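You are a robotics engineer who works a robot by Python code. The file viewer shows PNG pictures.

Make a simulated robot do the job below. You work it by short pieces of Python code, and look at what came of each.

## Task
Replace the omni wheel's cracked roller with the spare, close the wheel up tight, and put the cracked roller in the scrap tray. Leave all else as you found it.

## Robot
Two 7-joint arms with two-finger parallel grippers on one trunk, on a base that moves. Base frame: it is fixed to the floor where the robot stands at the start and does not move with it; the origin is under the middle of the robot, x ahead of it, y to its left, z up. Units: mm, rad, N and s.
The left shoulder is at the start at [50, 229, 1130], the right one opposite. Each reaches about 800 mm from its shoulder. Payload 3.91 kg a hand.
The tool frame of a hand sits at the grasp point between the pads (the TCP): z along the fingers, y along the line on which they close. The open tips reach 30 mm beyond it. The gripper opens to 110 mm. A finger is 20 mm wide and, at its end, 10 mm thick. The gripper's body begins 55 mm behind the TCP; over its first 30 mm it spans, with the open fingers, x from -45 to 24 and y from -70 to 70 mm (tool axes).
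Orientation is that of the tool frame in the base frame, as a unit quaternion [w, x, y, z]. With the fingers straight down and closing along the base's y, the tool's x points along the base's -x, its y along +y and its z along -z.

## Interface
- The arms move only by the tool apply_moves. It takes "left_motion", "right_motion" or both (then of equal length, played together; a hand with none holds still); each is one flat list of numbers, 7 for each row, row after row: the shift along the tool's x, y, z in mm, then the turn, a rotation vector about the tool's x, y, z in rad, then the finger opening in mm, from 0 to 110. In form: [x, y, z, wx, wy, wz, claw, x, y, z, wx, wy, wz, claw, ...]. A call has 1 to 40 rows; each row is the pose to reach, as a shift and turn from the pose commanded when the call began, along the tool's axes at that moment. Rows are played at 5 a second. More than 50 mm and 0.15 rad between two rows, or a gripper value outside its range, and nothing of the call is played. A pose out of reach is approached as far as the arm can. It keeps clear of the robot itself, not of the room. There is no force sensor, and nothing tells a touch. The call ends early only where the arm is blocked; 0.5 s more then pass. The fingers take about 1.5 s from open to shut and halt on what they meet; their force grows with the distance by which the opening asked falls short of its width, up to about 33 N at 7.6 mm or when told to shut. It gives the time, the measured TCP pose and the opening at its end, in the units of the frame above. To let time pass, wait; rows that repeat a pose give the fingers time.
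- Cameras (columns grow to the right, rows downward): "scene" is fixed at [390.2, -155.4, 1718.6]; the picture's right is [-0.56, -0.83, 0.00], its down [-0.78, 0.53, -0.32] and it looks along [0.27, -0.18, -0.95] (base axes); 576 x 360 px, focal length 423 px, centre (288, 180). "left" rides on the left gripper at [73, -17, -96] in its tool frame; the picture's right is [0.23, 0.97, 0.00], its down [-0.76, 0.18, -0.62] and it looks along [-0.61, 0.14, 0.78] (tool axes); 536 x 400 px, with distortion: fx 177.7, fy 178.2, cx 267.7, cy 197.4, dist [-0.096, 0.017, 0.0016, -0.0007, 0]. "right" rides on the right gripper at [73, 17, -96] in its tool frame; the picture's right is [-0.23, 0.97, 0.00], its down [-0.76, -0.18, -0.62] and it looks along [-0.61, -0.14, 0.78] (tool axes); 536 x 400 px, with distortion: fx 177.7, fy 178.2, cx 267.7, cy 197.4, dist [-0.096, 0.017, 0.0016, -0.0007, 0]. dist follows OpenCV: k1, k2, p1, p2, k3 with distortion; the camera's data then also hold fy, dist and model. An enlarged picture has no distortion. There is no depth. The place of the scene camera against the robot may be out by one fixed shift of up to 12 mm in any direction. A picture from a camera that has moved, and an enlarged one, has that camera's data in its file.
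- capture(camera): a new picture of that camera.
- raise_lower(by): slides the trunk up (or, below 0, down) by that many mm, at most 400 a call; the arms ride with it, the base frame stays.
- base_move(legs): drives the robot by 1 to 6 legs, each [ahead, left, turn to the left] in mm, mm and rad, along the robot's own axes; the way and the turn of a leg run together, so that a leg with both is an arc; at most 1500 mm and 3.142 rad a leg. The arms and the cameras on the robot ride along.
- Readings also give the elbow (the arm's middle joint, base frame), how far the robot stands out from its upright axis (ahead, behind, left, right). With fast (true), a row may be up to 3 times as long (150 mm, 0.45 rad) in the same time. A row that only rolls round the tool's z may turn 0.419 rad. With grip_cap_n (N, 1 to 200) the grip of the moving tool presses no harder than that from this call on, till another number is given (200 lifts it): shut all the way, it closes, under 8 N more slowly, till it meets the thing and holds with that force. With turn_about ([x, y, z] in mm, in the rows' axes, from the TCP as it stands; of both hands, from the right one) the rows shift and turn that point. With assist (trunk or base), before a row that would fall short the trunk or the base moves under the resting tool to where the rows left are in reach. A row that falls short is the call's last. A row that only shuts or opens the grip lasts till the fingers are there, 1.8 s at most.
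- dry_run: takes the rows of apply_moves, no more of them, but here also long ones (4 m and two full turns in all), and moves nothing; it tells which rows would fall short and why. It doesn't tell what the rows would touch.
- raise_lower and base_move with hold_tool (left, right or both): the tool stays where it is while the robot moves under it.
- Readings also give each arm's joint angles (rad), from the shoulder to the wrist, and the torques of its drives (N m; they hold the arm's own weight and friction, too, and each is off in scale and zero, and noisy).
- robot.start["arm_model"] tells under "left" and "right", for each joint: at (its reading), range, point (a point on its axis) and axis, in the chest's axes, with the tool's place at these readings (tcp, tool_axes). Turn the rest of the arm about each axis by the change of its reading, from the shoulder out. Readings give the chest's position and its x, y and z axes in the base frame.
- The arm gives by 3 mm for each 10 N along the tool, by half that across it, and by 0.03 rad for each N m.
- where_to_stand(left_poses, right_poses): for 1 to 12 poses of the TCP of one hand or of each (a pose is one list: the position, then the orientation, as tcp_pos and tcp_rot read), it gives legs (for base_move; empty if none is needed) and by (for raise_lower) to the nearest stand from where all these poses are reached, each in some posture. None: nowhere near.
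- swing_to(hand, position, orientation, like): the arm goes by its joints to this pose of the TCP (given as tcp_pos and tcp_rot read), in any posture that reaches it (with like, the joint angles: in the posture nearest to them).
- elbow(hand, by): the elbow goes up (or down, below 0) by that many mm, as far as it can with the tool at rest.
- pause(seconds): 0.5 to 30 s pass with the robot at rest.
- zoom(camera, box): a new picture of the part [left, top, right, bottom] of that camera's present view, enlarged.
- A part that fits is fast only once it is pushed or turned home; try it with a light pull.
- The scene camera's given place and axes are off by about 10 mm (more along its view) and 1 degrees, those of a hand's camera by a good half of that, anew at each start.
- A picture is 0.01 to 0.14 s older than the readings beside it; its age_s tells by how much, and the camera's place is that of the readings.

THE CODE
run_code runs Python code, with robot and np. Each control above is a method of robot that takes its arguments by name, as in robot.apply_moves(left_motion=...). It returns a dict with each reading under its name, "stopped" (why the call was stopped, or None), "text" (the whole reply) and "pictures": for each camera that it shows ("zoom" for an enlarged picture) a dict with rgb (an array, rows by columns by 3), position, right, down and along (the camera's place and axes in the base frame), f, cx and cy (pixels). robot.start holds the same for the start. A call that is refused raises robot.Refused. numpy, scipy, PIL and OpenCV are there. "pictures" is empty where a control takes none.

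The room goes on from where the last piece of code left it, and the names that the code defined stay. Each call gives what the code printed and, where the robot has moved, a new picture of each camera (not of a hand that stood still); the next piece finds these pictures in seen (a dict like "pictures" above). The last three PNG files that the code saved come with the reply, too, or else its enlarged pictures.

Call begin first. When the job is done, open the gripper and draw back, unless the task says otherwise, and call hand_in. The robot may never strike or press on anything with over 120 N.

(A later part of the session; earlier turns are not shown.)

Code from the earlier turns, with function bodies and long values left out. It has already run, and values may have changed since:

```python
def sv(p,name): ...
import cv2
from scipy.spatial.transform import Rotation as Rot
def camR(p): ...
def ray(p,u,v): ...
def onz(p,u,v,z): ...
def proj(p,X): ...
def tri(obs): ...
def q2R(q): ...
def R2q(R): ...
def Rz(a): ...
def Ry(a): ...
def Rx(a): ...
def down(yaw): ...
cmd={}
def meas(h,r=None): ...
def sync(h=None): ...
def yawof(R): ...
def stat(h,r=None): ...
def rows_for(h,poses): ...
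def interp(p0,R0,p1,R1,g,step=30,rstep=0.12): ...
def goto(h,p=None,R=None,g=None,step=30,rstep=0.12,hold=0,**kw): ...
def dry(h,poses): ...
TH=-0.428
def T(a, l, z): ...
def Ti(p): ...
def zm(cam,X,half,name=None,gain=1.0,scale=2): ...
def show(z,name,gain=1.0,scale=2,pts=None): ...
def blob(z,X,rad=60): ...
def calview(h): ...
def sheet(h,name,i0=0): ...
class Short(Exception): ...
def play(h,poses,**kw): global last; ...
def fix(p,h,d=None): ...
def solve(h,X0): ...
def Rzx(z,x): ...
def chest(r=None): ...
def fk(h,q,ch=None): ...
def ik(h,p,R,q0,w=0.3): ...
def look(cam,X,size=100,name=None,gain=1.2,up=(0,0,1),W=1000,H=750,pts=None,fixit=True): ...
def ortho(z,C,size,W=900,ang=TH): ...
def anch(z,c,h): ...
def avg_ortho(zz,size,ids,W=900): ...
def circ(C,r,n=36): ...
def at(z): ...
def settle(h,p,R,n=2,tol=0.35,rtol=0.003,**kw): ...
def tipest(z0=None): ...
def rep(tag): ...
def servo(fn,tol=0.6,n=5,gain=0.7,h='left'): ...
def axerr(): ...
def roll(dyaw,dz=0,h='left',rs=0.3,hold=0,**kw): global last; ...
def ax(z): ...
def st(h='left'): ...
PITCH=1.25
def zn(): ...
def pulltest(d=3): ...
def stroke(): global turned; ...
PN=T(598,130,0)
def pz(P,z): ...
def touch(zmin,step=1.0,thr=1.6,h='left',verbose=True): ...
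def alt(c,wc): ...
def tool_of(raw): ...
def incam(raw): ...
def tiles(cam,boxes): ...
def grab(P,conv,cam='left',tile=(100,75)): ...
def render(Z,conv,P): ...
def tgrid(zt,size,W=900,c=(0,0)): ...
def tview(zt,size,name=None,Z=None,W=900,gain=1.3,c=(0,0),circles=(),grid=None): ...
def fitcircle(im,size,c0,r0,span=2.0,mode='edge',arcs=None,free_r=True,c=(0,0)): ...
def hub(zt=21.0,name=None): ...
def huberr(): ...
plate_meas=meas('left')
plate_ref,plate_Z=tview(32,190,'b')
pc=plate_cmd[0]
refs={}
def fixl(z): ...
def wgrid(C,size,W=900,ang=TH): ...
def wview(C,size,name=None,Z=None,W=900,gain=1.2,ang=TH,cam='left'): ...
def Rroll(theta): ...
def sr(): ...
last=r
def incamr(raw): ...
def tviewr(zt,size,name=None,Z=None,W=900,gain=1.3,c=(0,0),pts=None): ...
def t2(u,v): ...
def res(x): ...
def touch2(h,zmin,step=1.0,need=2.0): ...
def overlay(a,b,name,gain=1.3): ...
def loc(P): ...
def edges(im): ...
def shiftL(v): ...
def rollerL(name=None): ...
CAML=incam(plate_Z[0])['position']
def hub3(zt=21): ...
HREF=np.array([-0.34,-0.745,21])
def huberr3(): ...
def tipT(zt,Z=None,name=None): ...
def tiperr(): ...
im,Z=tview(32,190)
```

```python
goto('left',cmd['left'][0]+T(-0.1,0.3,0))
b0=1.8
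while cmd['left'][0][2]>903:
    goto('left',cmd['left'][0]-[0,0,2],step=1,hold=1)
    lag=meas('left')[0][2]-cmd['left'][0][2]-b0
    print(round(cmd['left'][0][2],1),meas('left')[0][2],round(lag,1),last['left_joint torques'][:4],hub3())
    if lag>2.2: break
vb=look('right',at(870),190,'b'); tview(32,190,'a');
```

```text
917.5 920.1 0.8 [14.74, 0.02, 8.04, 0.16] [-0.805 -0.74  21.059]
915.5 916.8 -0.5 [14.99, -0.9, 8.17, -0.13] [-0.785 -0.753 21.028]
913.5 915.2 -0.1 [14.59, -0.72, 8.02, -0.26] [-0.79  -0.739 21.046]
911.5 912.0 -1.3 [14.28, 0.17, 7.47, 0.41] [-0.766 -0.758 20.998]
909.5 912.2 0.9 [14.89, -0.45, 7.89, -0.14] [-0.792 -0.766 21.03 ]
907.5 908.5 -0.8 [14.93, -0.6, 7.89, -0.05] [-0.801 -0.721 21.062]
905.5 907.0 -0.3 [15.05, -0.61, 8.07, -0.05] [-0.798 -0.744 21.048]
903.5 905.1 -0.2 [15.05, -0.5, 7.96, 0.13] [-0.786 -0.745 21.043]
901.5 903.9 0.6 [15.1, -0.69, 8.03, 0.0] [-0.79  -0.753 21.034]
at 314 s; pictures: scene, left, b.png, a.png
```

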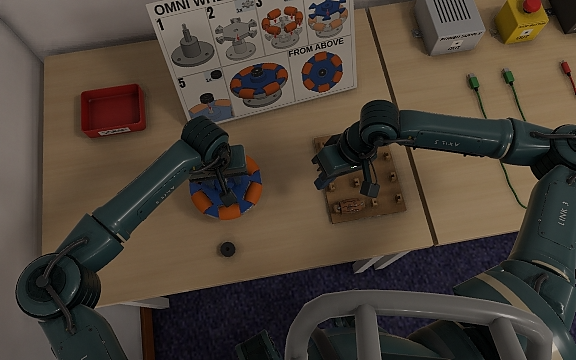

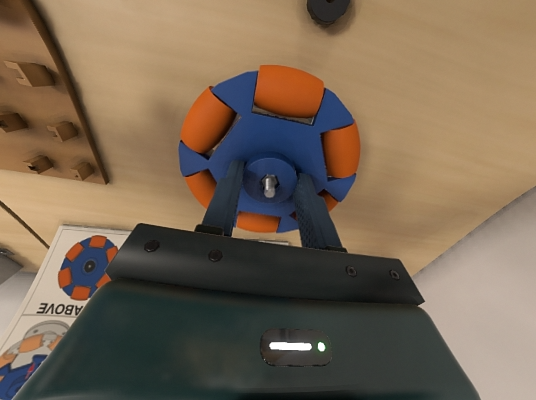

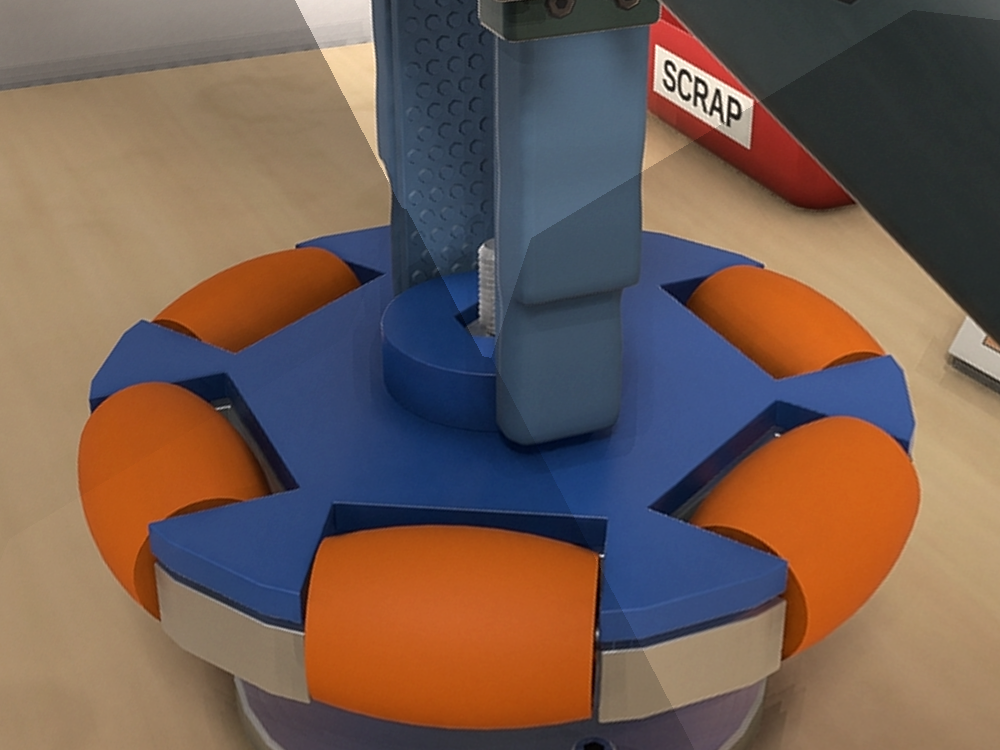

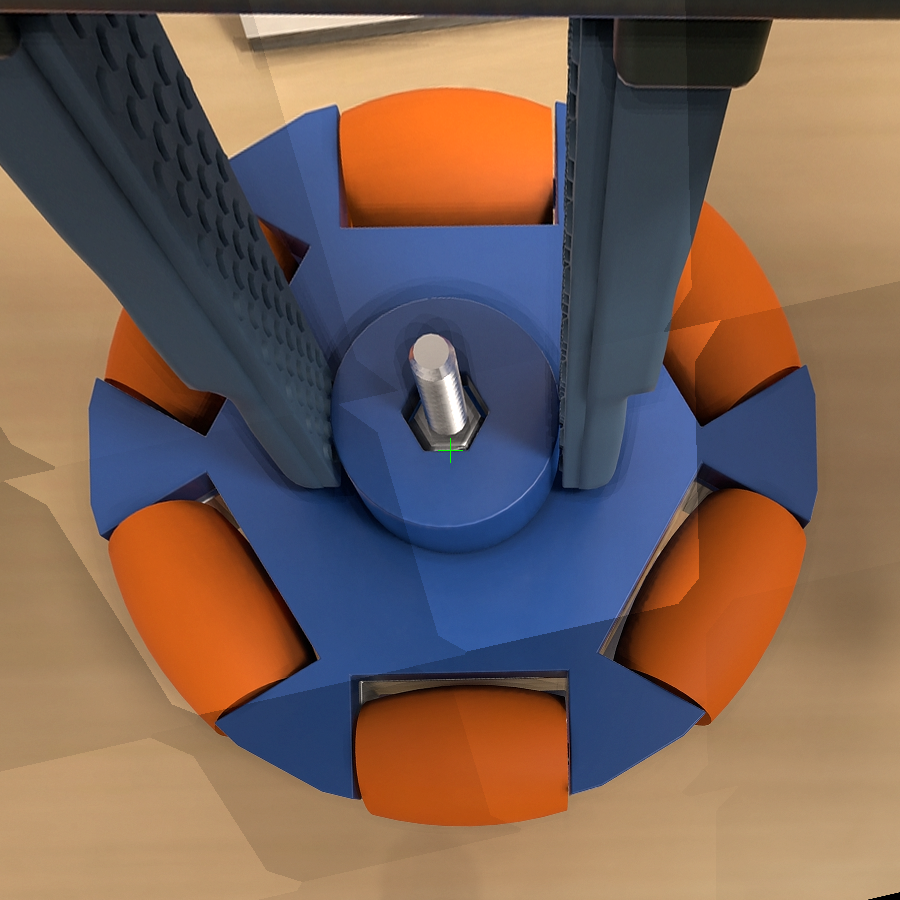

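```python
for z in [899.5,898,896.5]:
    goto('left',pz(cmd['left'][0],z),step=1,hold=1); print(z,meas('left')[0][2],last['left_joint torques'][:4],hub3())
goto('left',pz(cmd['left'][0],899),hold=1); st(); print('tip',tipT(meas('left')[0][2]-897)); 
im,Z=tview(32,190); overlay(im,plate_ref,'a',1.2)
goto('left',g=58,hold=1); goto('left',pz(cmd['left'][0],950),step=12)
vb=look('right',at(865),190,'b')
goto('left',pz(PN,950),g=46); goto('left',pz(PN,860),step=15); goto('left',pz(PN,840),step=6,hold=1); st()
im,Z=tview(meas('left')[0][2]-817.5,50,'c',gain=2.0)
```

```text
899.5 900.9 [14.66, -0.96, 7.69, -0.3] [-0.793 -0.744 21.043]
898 900.9 [13.23, -0.7, 6.95, -0.03] [-0.79  -0.758 21.032]
896.5 900.9 [12.69, -0.83, 6.28, 0.08] [-0.787 -0.769 21.018]
t 316.7 rel axis [ -0.6   -0.96 900.9 ] yaw-TH 0.003 tilt [ 0.003 -0.003] err [-0.45  1.09  1.9 ] w 43.6 j7 -2.295 tq [14.01, -0.46, 7.31, -0.13, 0.21, 0.04, -0.04] elb [ 520.  322. 1128.]
tip (array([-0.653, -1.227,  3.012]), 0.021204758064176543)
t 323.4 rel axis [-132.5    17.12  840.9 ] yaw-TH 0.005 tilt [ 0.004 -0.001] err [1.12 2.08 0.9 ] w 45.9 j7 -1.972 tq [11.61, 0.32, 6.96, 0.96, 0.21, 0.07, -0.04] elb [ 464.  395. 1104.]
at 323 s; pictures: scene, left, a.png, b.png, c.png
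```

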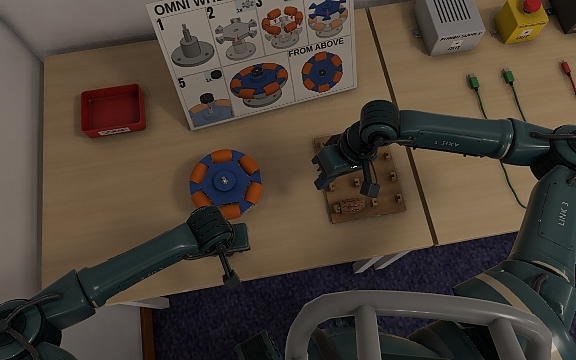

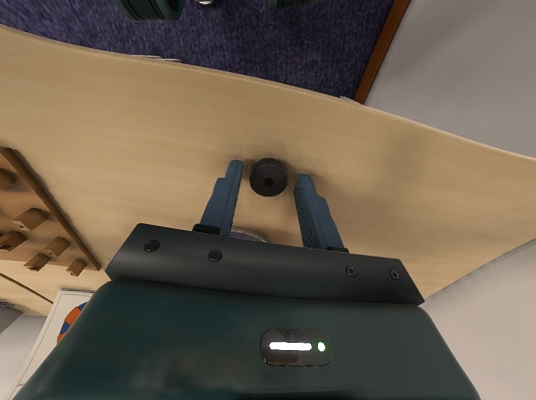

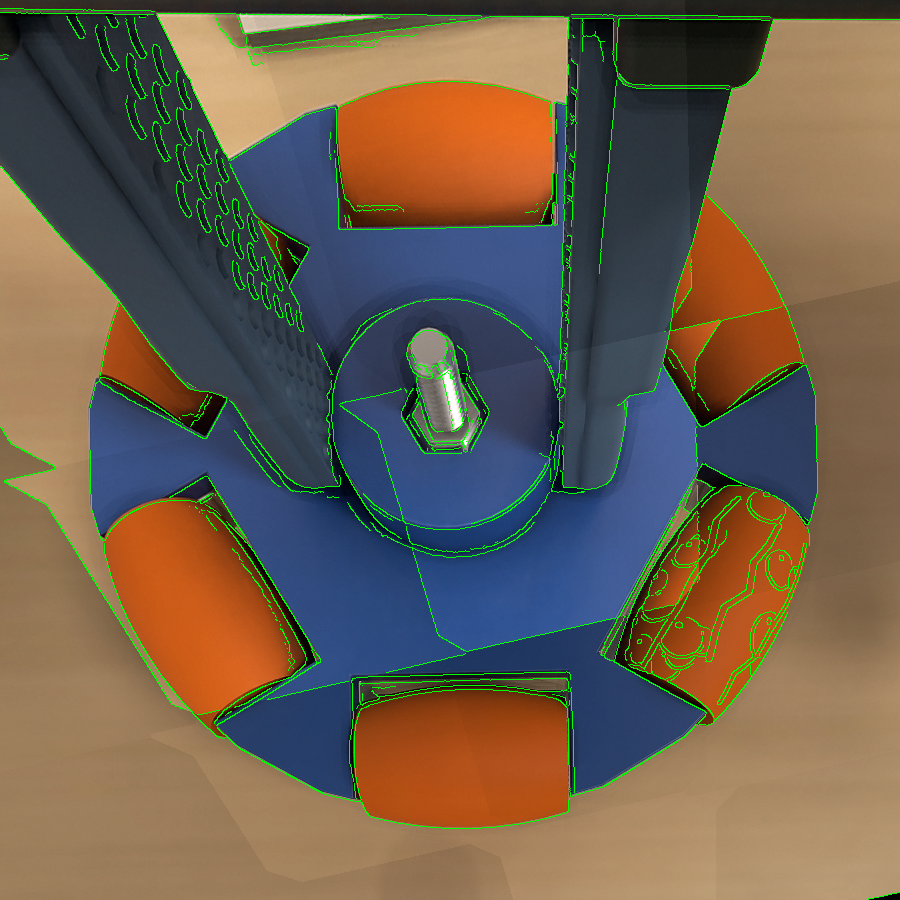

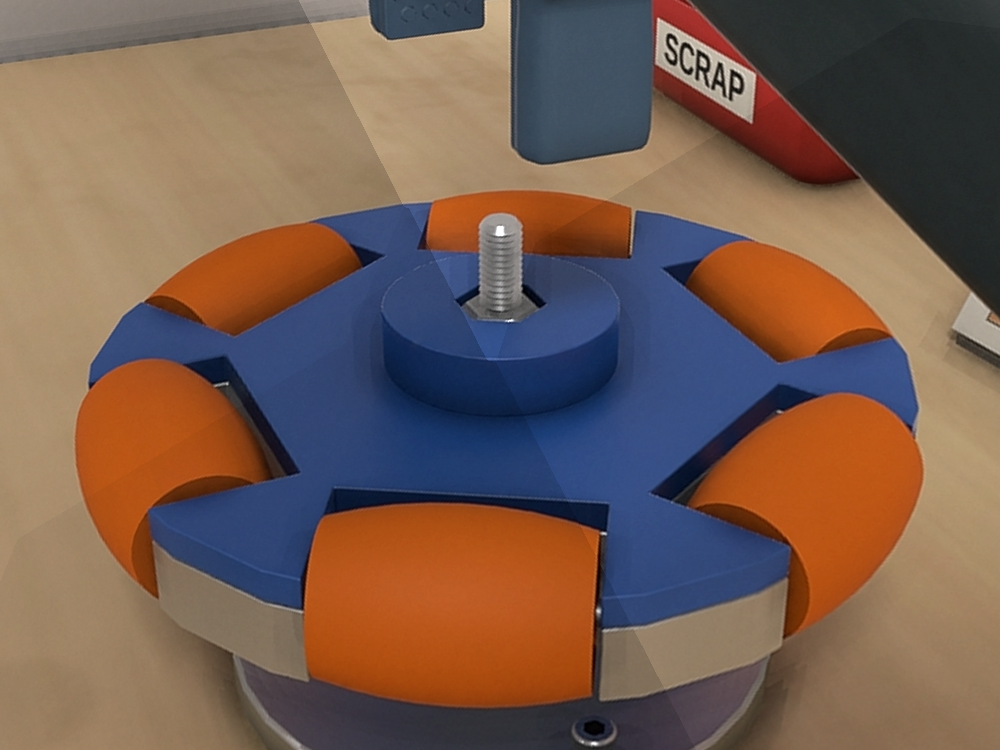

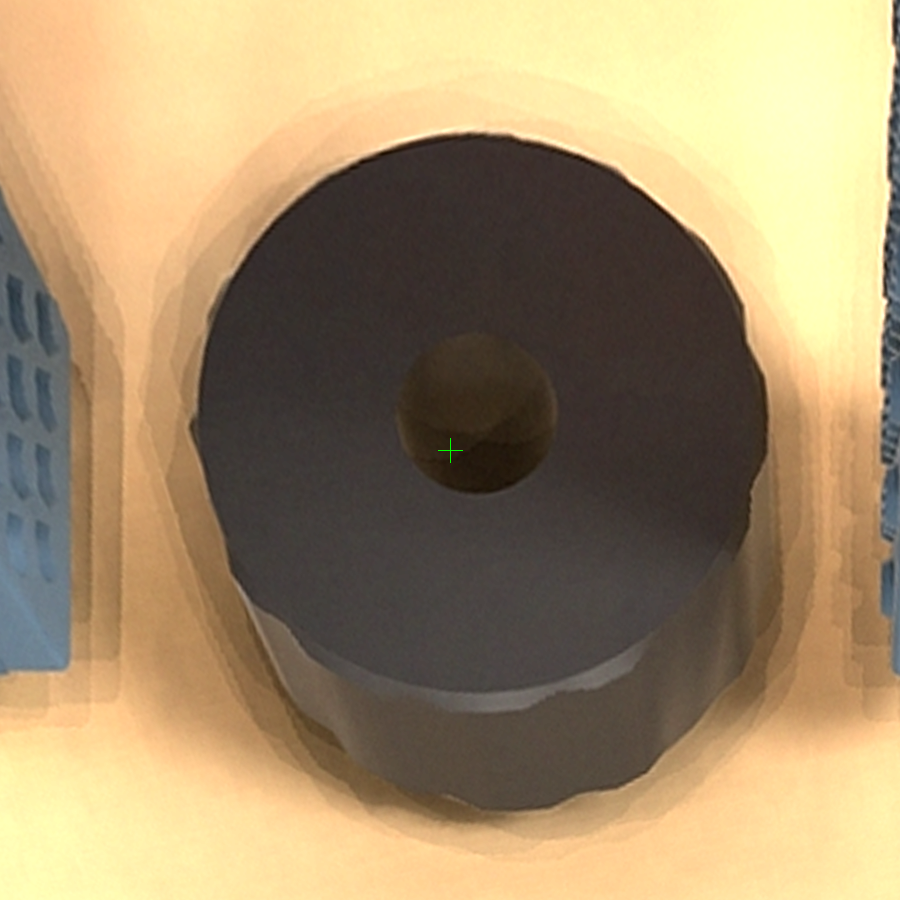

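```python
def bore(zt,name=None,c0=None):
    im,Z=tview(zt,24,W=600)
    im2=np.clip(im.astype(np.float32)*3,0,255)
    best=None
    for c_ in ([c0] if c0 is not None else [(a,b) for a in (-2.5,-1,0.5) for b in (-2,-0.7,0.6)]):
        cc,q_=fitcircle(im2,24,c_,4.4,1.5)
        if 4.1<cc[2]<4.7 and (best is None or q_<best[1]): best=(cc,q_)
    if name: tview(zt,24,name,Z,W=600,gain=3,circles=[best[0]])
    return best
def boreerr():
    cc,q_=bore(meas('left')[0][2]-816.8,'a'); print(' ',cc,round(q_,3),meas('left')[0][2],end=''); assert q_<0.12
    return -meas('left')[1]@np.array([cc[0]+0.7,cc[1]+0.75,0])
goto('left',cmd['left'][0]+T(1.7,-0.8,-6.3),step=2,hold=1)
servo(boreerr,0.55,n=6); st()
zg=meas('left')[0][2]
goto('left',g=0,hold=2); st(); NUTZ=zg-816.8; print(NUTZ,bore(NUTZ))
goto('left',cmd['left'][0]+[0,0,15],step=3,hold=1); NB=bore(NUTZ,'a')[0]; print(NB)
tview(NUTZ,50,'b',gain=2);
```

```text
[-0.133 -0.751  4.442] 0.019 834.6  [-0.269 -0.904  4.443] 0.019 834.4servo 1 [0.43 0.16 0.  ]
t 325.0 rel axis [-131.37   16.1   834.4 ] yaw-TH 0.005 tilt [ 0.004 -0.001] err [0.95 1.86 0.7 ] w 45.9 j7 -1.976 tq [11.52, 0.04, 7.1, 1.16, 0.1, 0.09, -0.02] elb [ 465.  387. 1098.]
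t 326.2 rel axis [-131.42   16.19  834.4 ] yaw-TH 0.005 tilt [ 0.004 -0.001] err [0.9  1.95 0.7 ] w 30.2 j7 -1.976 tq [11.42, -0.27, 7.17, 1.09, 0.12, 0.06, 0.0] elb [ 465.  387. 1098.]
17.600000000000023 (array([-0.267, -0.899,  4.455]), 0.01710198211176106)
[-0.27  -0.905  4.452]
at 328 s; pictures: scene, left, a.png, b.png
```

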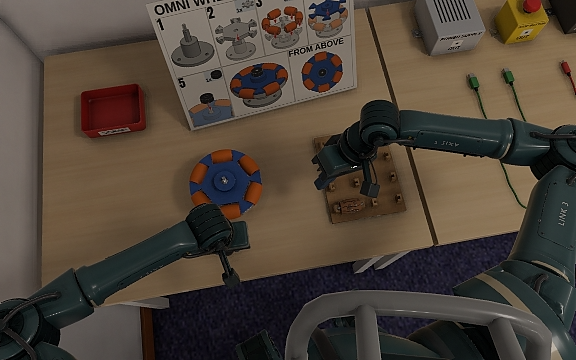

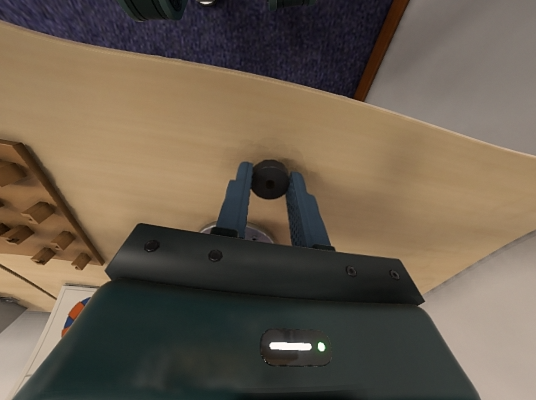

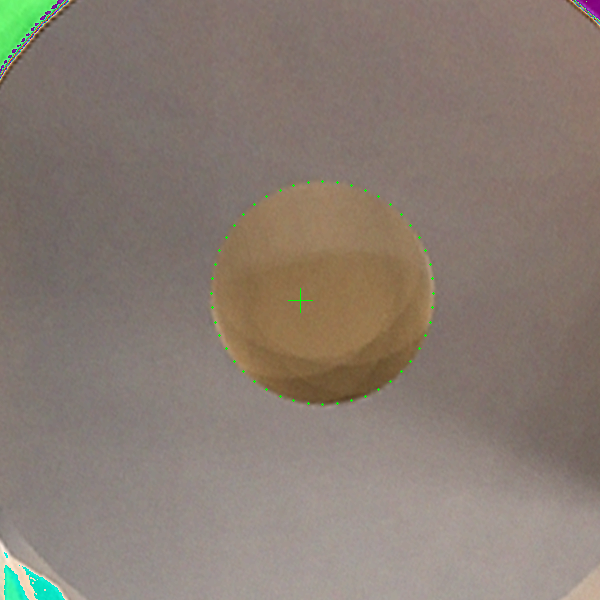

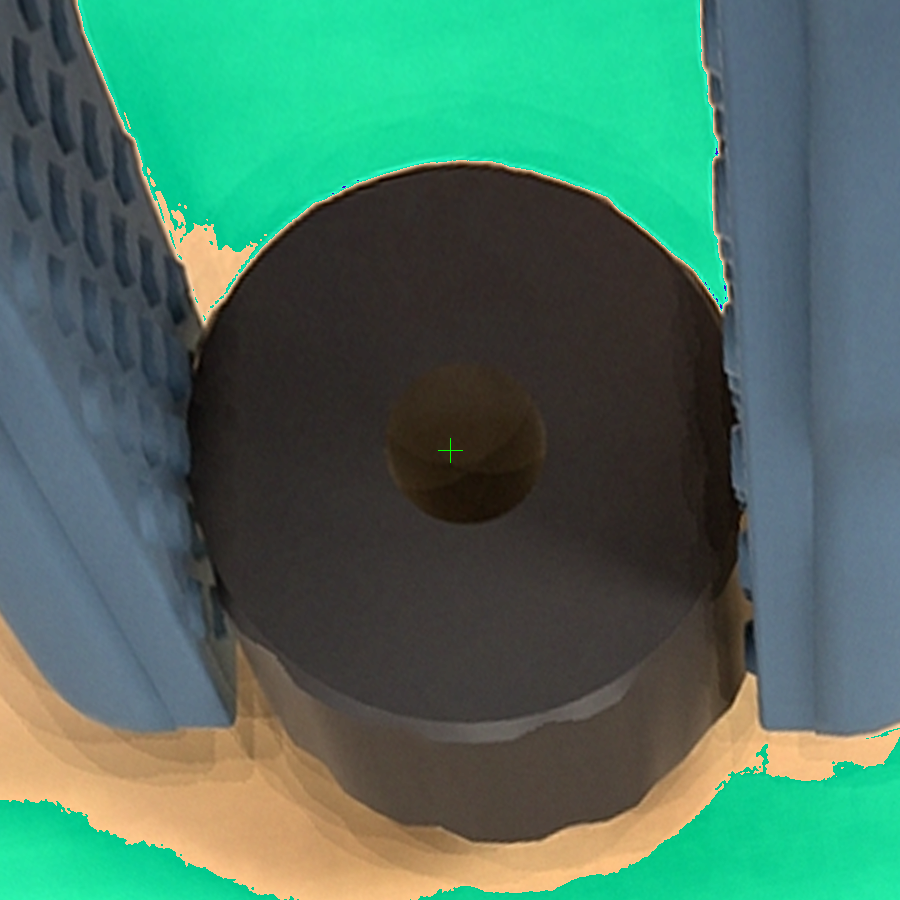

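```python
goto('left',pz(cmd['left'][0],960),step=20); goto('left',pz(pc,960),step=25)
roll(4.3,rs=0.35); st()
goto('left',pz(pc,936),step=5,hold=1); st()
def hubfar(name=None):
    zt=meas('left')[0][2]-880
    im,Z=tview(zt,60); cc,q_=fitcircle(im,60,(-0.3,-0.9),22.287,3.0,'edge',arcs=lambda t:np.cos(t)>0.15,free_r=True)
    if name: tview(zt,60,name,Z,circles=[cc])
    return cc,q_
print(hubfar('a'))
vb=look('right',at(897),60,'b',1.8)
```

```text
t 333.8 rel axis [  0.83   0.02 961.6 ] yaw-TH -1.983 tilt [0.003 0.003] err [0.35 1.43 1.6 ] w 30.2 j7 2.004 tq [14.0, -0.5, 7.67, -1.21, 0.16, 0.09, 0.01] elb [ 517.  328. 1172.]
t 335.1 rel axis [  0.56   0.12 937.1 ] yaw-TH -1.983 tilt [ 0.004 -0.001] err [0.09 1.53 1.1 ] w 30.2 j7 2.005 tq [13.81, -0.37, 7.34, -0.5, -0.06, 0.03, 0.01] elb [ 518.  324. 1158.]
(array([ 0.275, -0.792, 21.481]), 0.11367834244528296)
at 335 s; pictures: scene, left, a.png, b.png
```

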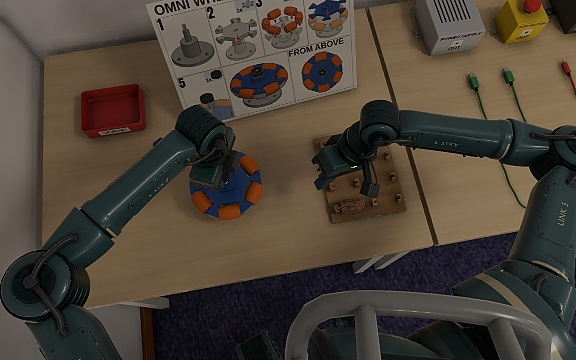

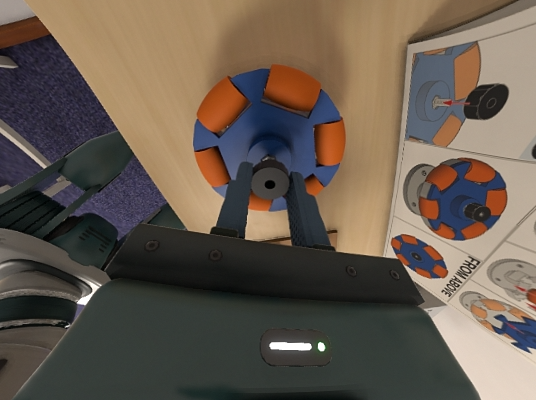

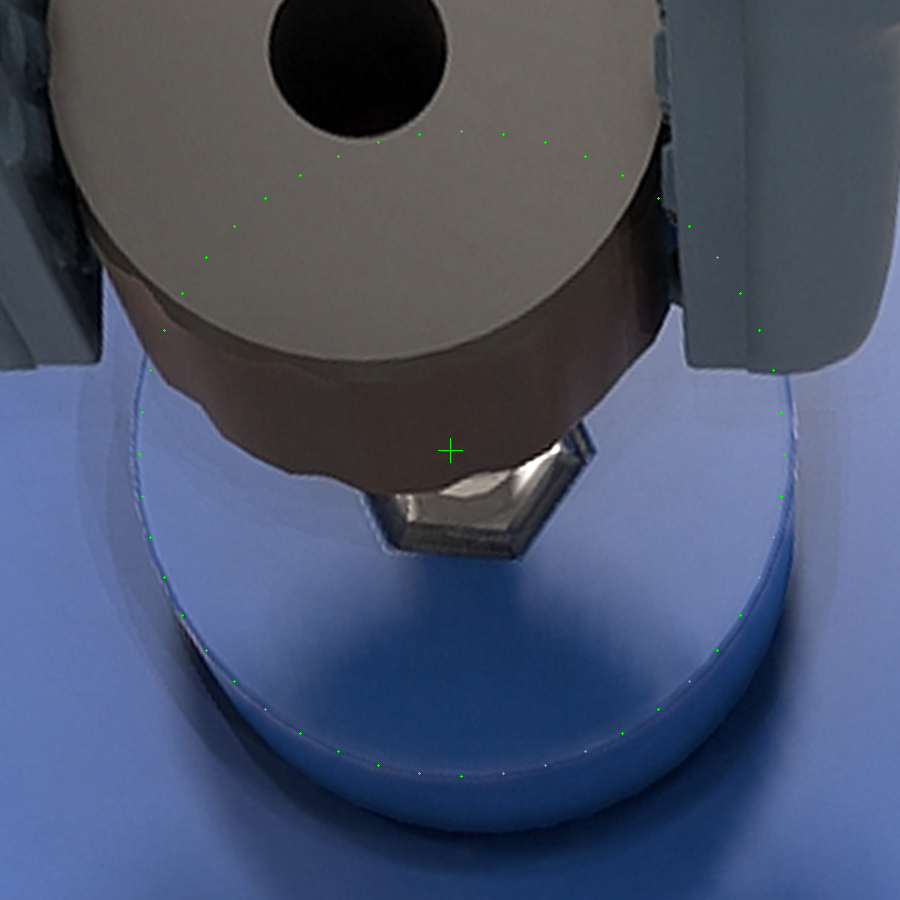

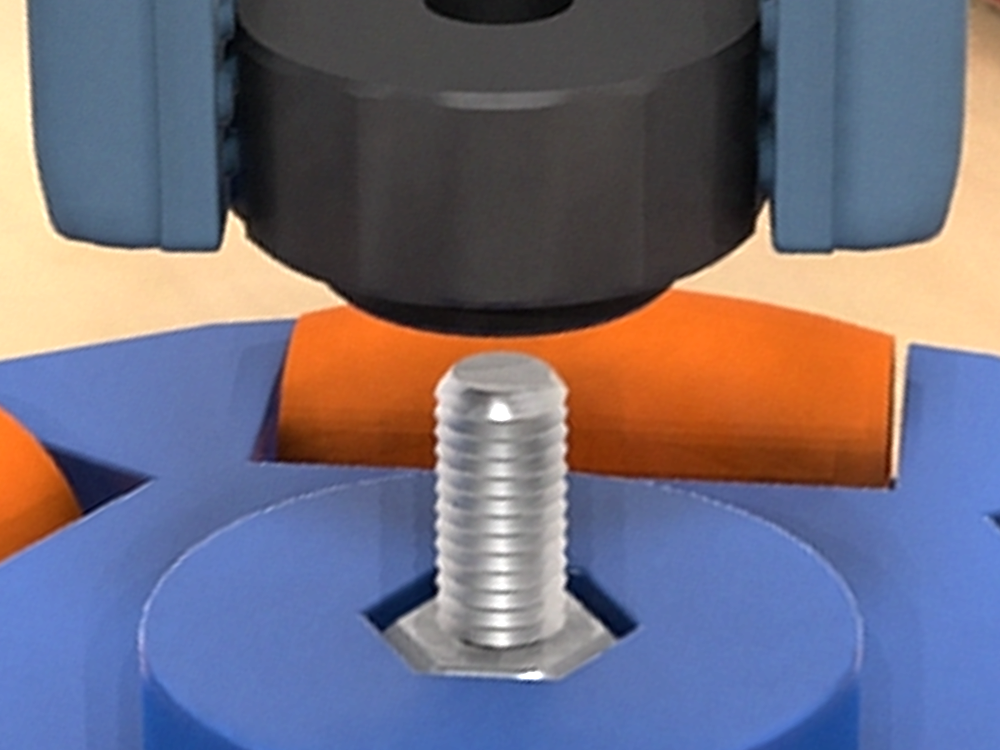

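```python
b0=1.2
while cmd['left'][0][2]>916.5:
    goto('left',cmd['left'][0]-[0,0,1.5],step=0.75,hold=1)
    lag=meas('left')[0][2]-cmd['left'][0][2]-b0
    print(round(cmd['left'][0][2],1),meas('left')[0][2],round(lag,1),Ti(meas('left')[0]-ax(0))[:2],last['left_joint torques'][:4])
    if lag>2.0: break
vb=look('right',at(893),60,'b',1.8); print(bore(NUTZ,c0=NB[:2]))
```

```text
934.5 936.2 0.5 [ 0.884 -0.834] [14.22, -0.59, 7.46, -0.67]
933.0 934.0 -0.2 [2.172 1.403] [13.96, -0.06, 7.38, -0.66]
931.5 933.5 0.8 [0.873 1.359] [14.14, -0.56, 7.59, -0.73]
930.0 931.6 0.4 [0.766 0.871] [13.84, -0.63, 7.41, -0.58]
928.5 929.2 -0.5 [1.164 0.723] [13.97, 0.57, 7.24, -1.0]
927.0 929.5 1.3 [ 1.165 -0.486] [14.17, -0.3, 7.11, -0.93]
925.5 925.7 -1.0 [ 0.991 -0.345] [14.07, -0.45, 7.4, -0.74]
924.0 925.8 0.6 [ 0.528 -0.776] [13.94, 0.75, 6.91, -1.05]
922.5 923.1 -0.6 [0.27  0.754] [13.87, 0.64, 6.54, -1.34]
921.0 924.2 2.0 [-0.498 -0.695] [13.9, 0.76, 6.57, -1.41]
(array([-0.262, -0.896,  4.435]), 0.01655690792222808)
at 342 s; pictures: scene, left, b.png
```

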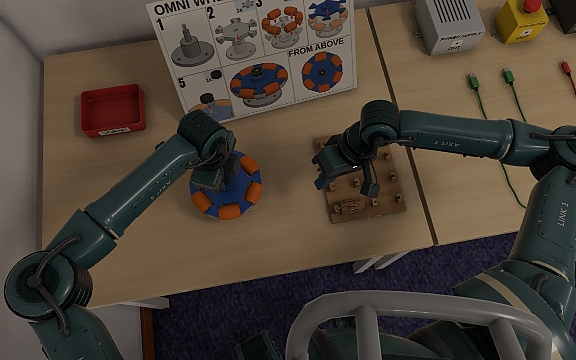

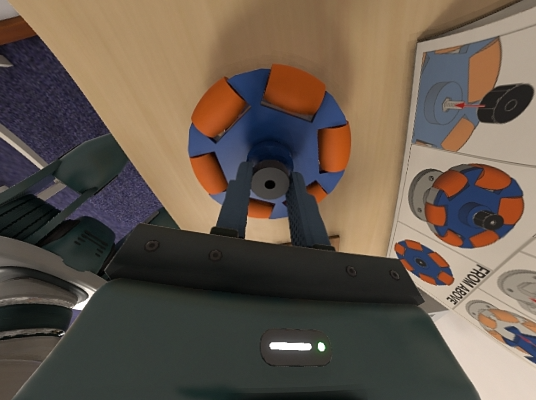

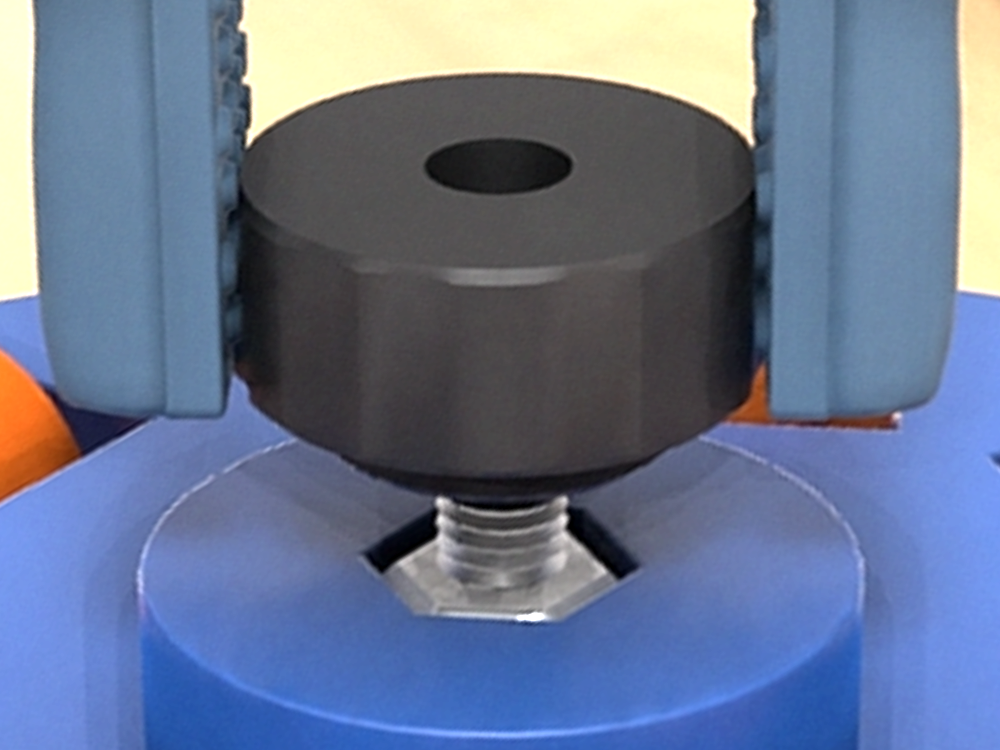

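```python
for z in [920,919,918,917]:
    goto('left',pz(cmd['left'][0],z),hold=1)
    print(round(cmd['left'][0][2],1),meas('left')[0][2],Ti(meas('left')[0]-ax(0))[:2],last['left_joint torques'][:4])
vb=look('right',at(893),60,'b',1.8); print(bore(NUTZ,c0=NB[:2]))
```

```text
920.0 920.4 [ 0.552 -0.106] [14.11, 0.58, 6.39, -1.55]
919.0 921.1 [ 0.461 -0.147] [14.0, 0.98, 6.64, -1.63]
918.0 920.0 [ 1.264 -0.221] [14.19, 0.6, 6.42, -1.58]
917.0 919.4 [ 1.009 -1.107] [14.08, 0.87, 6.24, -1.08]
(array([-0.196, -0.887,  4.457]), 0.03455923741265332)
at 344 s; pictures: scene, left, b.png
```

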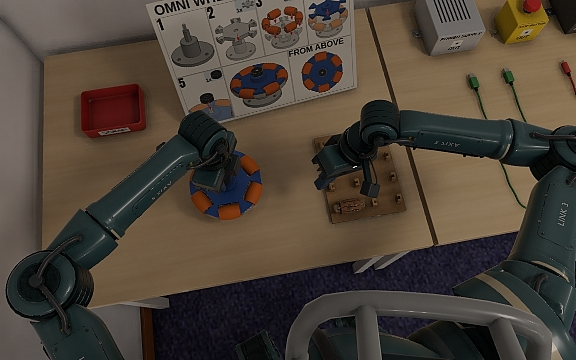

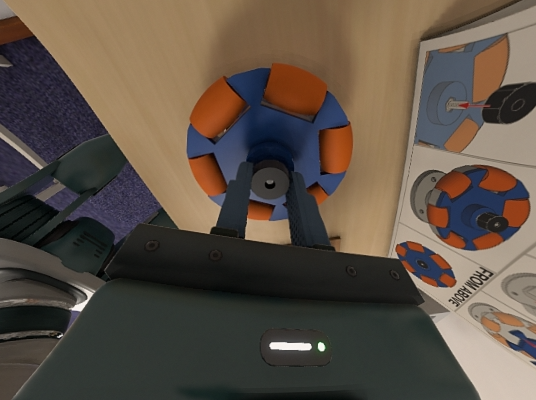

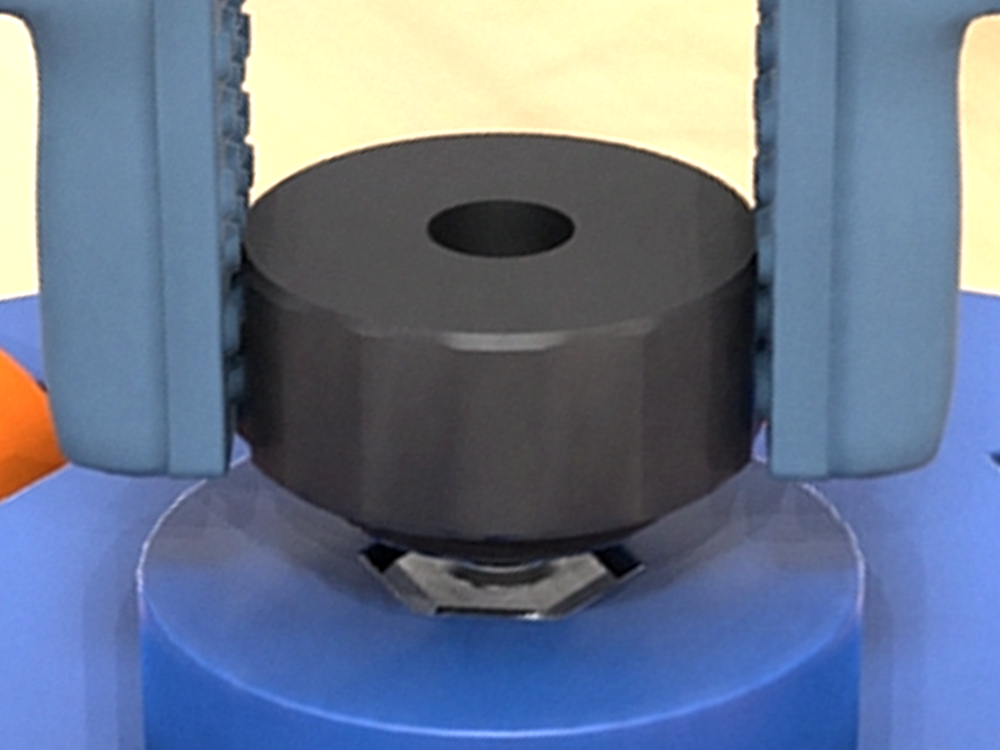

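```python
for z in [916,915.2]:
    goto('left',pz(cmd['left'][0],z),hold=1)
    print(round(cmd['left'][0][2],1),meas('left')[0][2],Ti(meas('left')[0]-ax(0))[:2],last['left_joint torques'][:4])
roll(0.8,0,rs=0.2); st()
screwed=0
roll(-2.8,-0.55,rs=0.2); screwed+=2.8; st()
roll(-2.8,-0.55,rs=0.2); screwed+=2.8; st()
pcur=cmd['left'][0].copy(); z0=meas('left')[0][2]
goto('left',pz(pcur,z0+1.5),step=1.5,hold=1); st()
vb=look('right',at(893),60,'b',1.8)
```

```text
916.0 919.4 [ 1.009 -1.107] [13.04, 0.24, 5.89, -1.53]
915.2 919.4 [ 1.009 -1.107] [12.32, 0.27, 5.24, -1.37]
t 346.5 rel axis [  0.72   0.96 918.9 ] yaw-TH -1.199 tilt [ 0.002 -0.001] err [0.25 2.38 3.7 ] w 30.8 j7 2.786 tq [13.04, 0.26, 6.33, -0.9, -0.25, -0.04, 0.36] elb [ 519.  322. 1150.]
t 349.7 rel axis [  1.58  -1.4  918.3 ] yaw-TH 2.300 tilt [ 0.007 -0.006] err [1.11 0.02 3.65] w 30.8 j7 0.005 tq [12.09, 1.11, 5.09, -0.69, -0.1, 1.03, -0.04] elb [ 519.  325. 1146.]
t 352.8 rel axis [ -0.38   0.24 916.6 ] yaw-TH -0.497 tilt [-0.002 -0.002] err [-0.85  1.66  2.5 ] w 30.8 j7 -2.794 tq [13.0, 0.37, 6.39, -0.96, -0.94, -0.27, -0.03] elb [ 518.  324. 1142.]
t 353.6 rel axis [ -0.28   0.28 916.6 ] yaw-TH -0.497 tilt [-0.002 -0.002] err [-0.76  1.7  -1.5 ] w 30.5 j7 -2.793 tq [15.99, -0.2, 8.92, -1.17, -0.46, -0.1, 0.02] elb [ 520.  327. 1143.]
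at 354 s; pictures: scene, left, b.png
```

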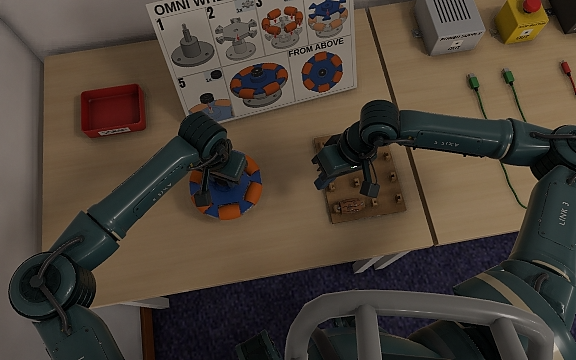

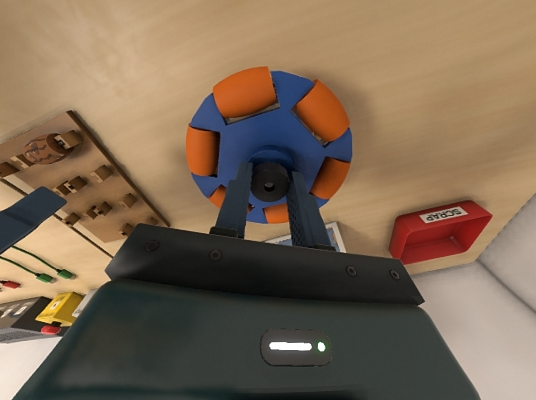

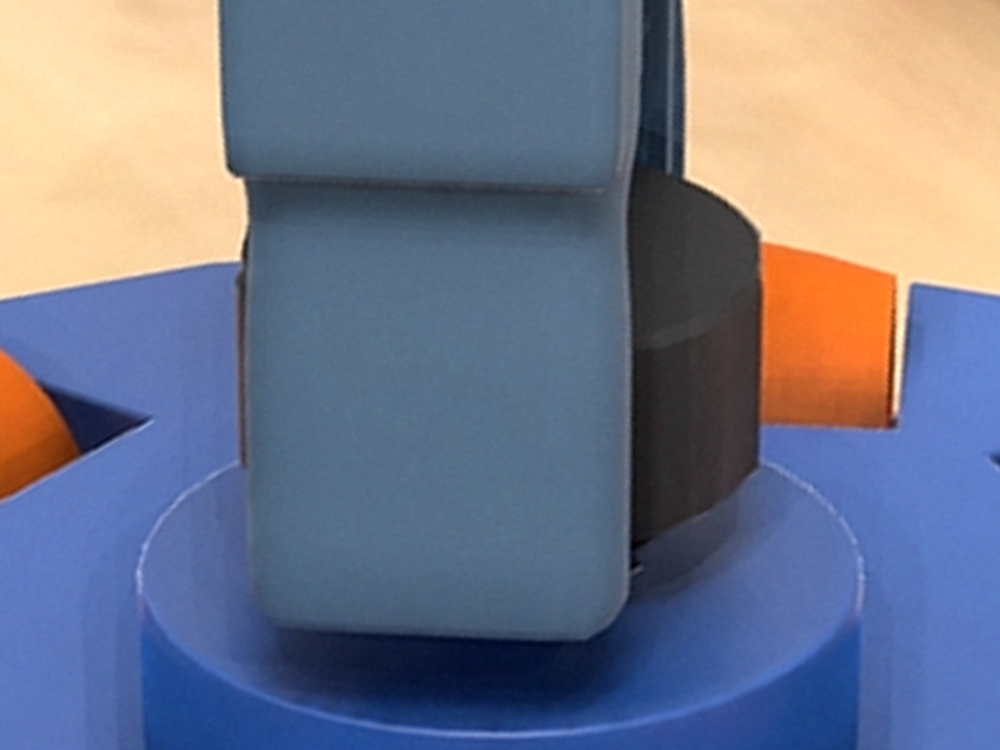

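```python
def zt_cmd(): return 914.0+max(0,4.4-PITCH*screwed/(2*np.pi))
def regrip():
    goto('left',pz(cmd['left'][0],meas('left')[0][2]-1.3),hold=1)
    goto('left',g=42,hold=1)
    roll(2.8-last['left_joint angles'][6],zt_cmd()-cmd['left'][0][2],rs=0.4)
    def e():
        d=meas('left')[0]-(ax(0)+T(0.5,0.1,0)); d[2]=0; return d
    servo(e,0.9,n=2,gain=0.6)
    goto('left',g=0,hold=1)
def lagyaw(): return Rot.from_matrix(meas('left')[1]@cmd['left'][1].T).as_rotvec()[2]
def turn_cw(total,seg):
    global screwed
    for i in range(int(round(total/seg))):
        screwed+=seg; roll(-seg,zt_cmd()-cmd['left'][0][2],rs=min(0.2,seg/2),hold=1)
        tq=last['left_joint torques'][6]
        print('turns %.2f'%(screwed/2/np.pi),'tq7',tq,'lag %.3f'%lagyaw(),'z',meas('left')[0][2],'w',last['left_gripper_width'],'j7',last['left_joint angles'][6])
        if tq<-0.2: return True
    return False
for k in range(2):
    regrip()
    if turn_cw(5.6,1.4): break
tview(18,50,'a',gain=1.5); vb=look('right',at(893),60,'b',1.8)
```

```text
servo 2 [-0.27  0.75  0.  ]
turns 1.11 tq7 -0.05 lag 0.001 z 918.8 w 30.0 j7 1.389
turns 1.34 tq7 -0.04 lag -0.001 z 918.2 w 30.0 j7 -0.009
turns 1.56 tq7 -0.05 lag -0.001 z 918.9 w 30.0 j7 -1.405
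turns 1.78 tq7 -0.03 lag 0.006 z 918.1 w 30.0 j7 -2.798
servo 0 [-0.14  0.7   0.  ]
turns 2.01 tq7 -0.05 lag 0.005 z 917.3 w 30.5 j7 1.396
turns 2.23 tq7 -0.06 lag 0.002 z 916.4 w 30.5 j7 -0.009
turns 2.45 tq7 -0.05 lag 0.005 z 916.5 w 30.5 j7 -1.401
turns 2.67 tq7 -0.04 lag 0.006 z 916.8 w 30.5 j7 -2.803
at 379 s; pictures: scene, a.png, b.png
```

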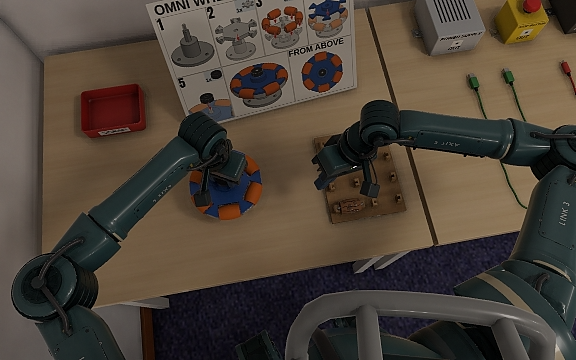

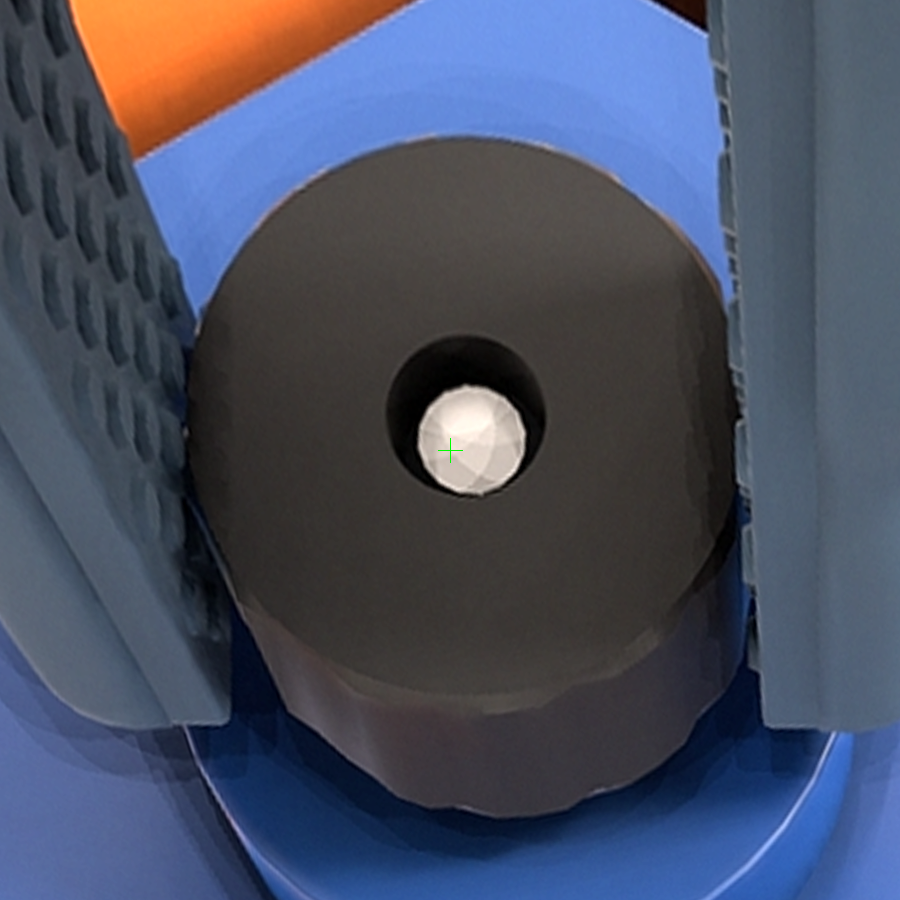

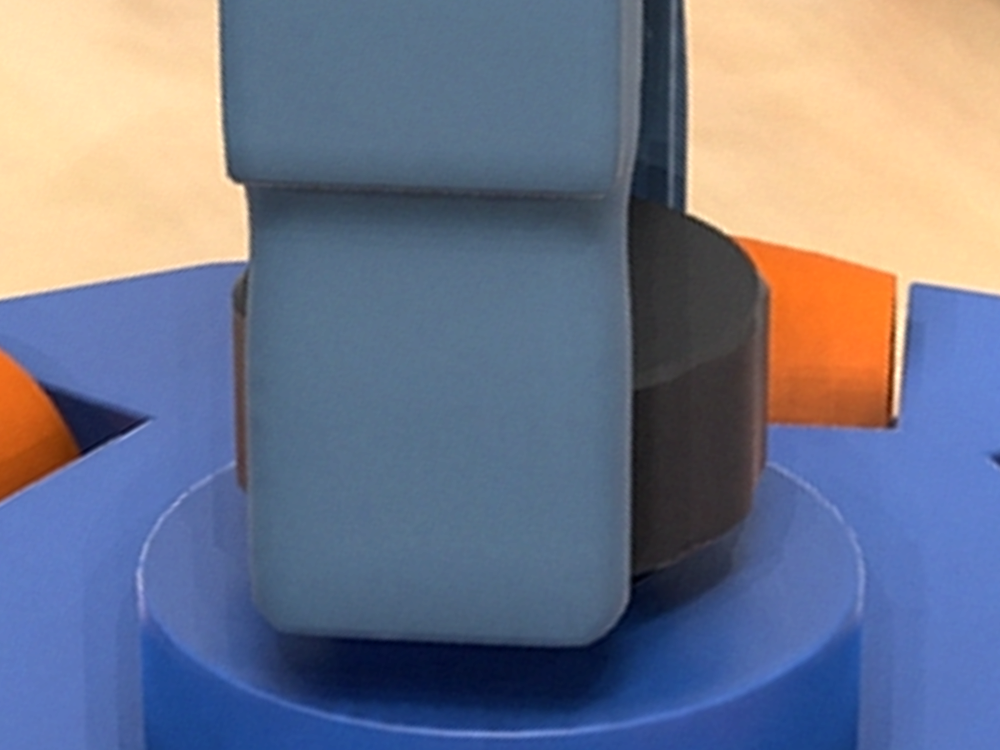

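```python
for k in range(2):
    regrip()
    if turn_cw(5.6,0.7 if k==0 else 0.35): break
tview(18,50,'a',gain=1.5); vb=look('right',at(893),60,'b',1.8)
```

```text
servo 1 [0.52 0.23 0.  ]
turns 2.79 tq7 -0.05 lag 0.005 z 916.3 w 30.9 j7 2.105
turns 2.90 tq7 -0.05 lag 0.006 z 916.2 w 30.9 j7 1.403
turns 3.01 tq7 -0.05 lag 0.006 z 916.1 w 30.9 j7 0.703
turns 3.12 tq7 -0.07 lag 0.006 z 916.1 w 30.9 j7 0.0
turns 3.23 tq7 -0.05 lag 0.001 z 916.0 w 30.9 j7 -0.705
turns 3.34 tq7 -0.05 lag 0.002 z 915.8 w 30.9 j7 -1.403
turns 3.45 tq7 -0.06 lag 0.001 z 915.6 w 30.9 j7 -2.1
turns 3.57 tq7 -0.01 lag -0.001 z 915.8 w 30.9 j7 -2.801
servo 2 [-0.44 -0.1   0.  ]
turns 3.62 tq7 -0.03 lag 0.006 z 914.8 w 30.0 j7 2.456
turns 3.68 tq7 -0.05 lag 0.009 z 914.7 w 30.0 j7 2.107
turns 3.73 tq7 -0.05 lag 0.007 z 914.6 w 30.0 j7 1.756
turns 3.79 tq7 -0.05 lag 0.003 z 914.5 w 30.0 j7 1.403
turns 3.84 tq7 -0.05 lag 0.008 z 914.5 w 30.0 j7 1.056
turns 3.90 tq7 0.03 lag 0.005 z 914.4 w 30.2 j7 0.703
turns 3.96 tq7 -0.05 lag 0.009 z 915.5 w 30.2 j7 0.36
turns 4.01 tq7 -0.11 lag 0.010 z 915.5 w 30.2 j7 0.01
turns 4.07 tq7 -0.18 lag 0.014 z 915.5 w 30.2 j7 -0.337
turns 4.12 tq7 -0.25 lag 0.012 z 915.5 w 30.2 j7 -0.686
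at 409 s; pictures: scene, left, a.png, b.png
```

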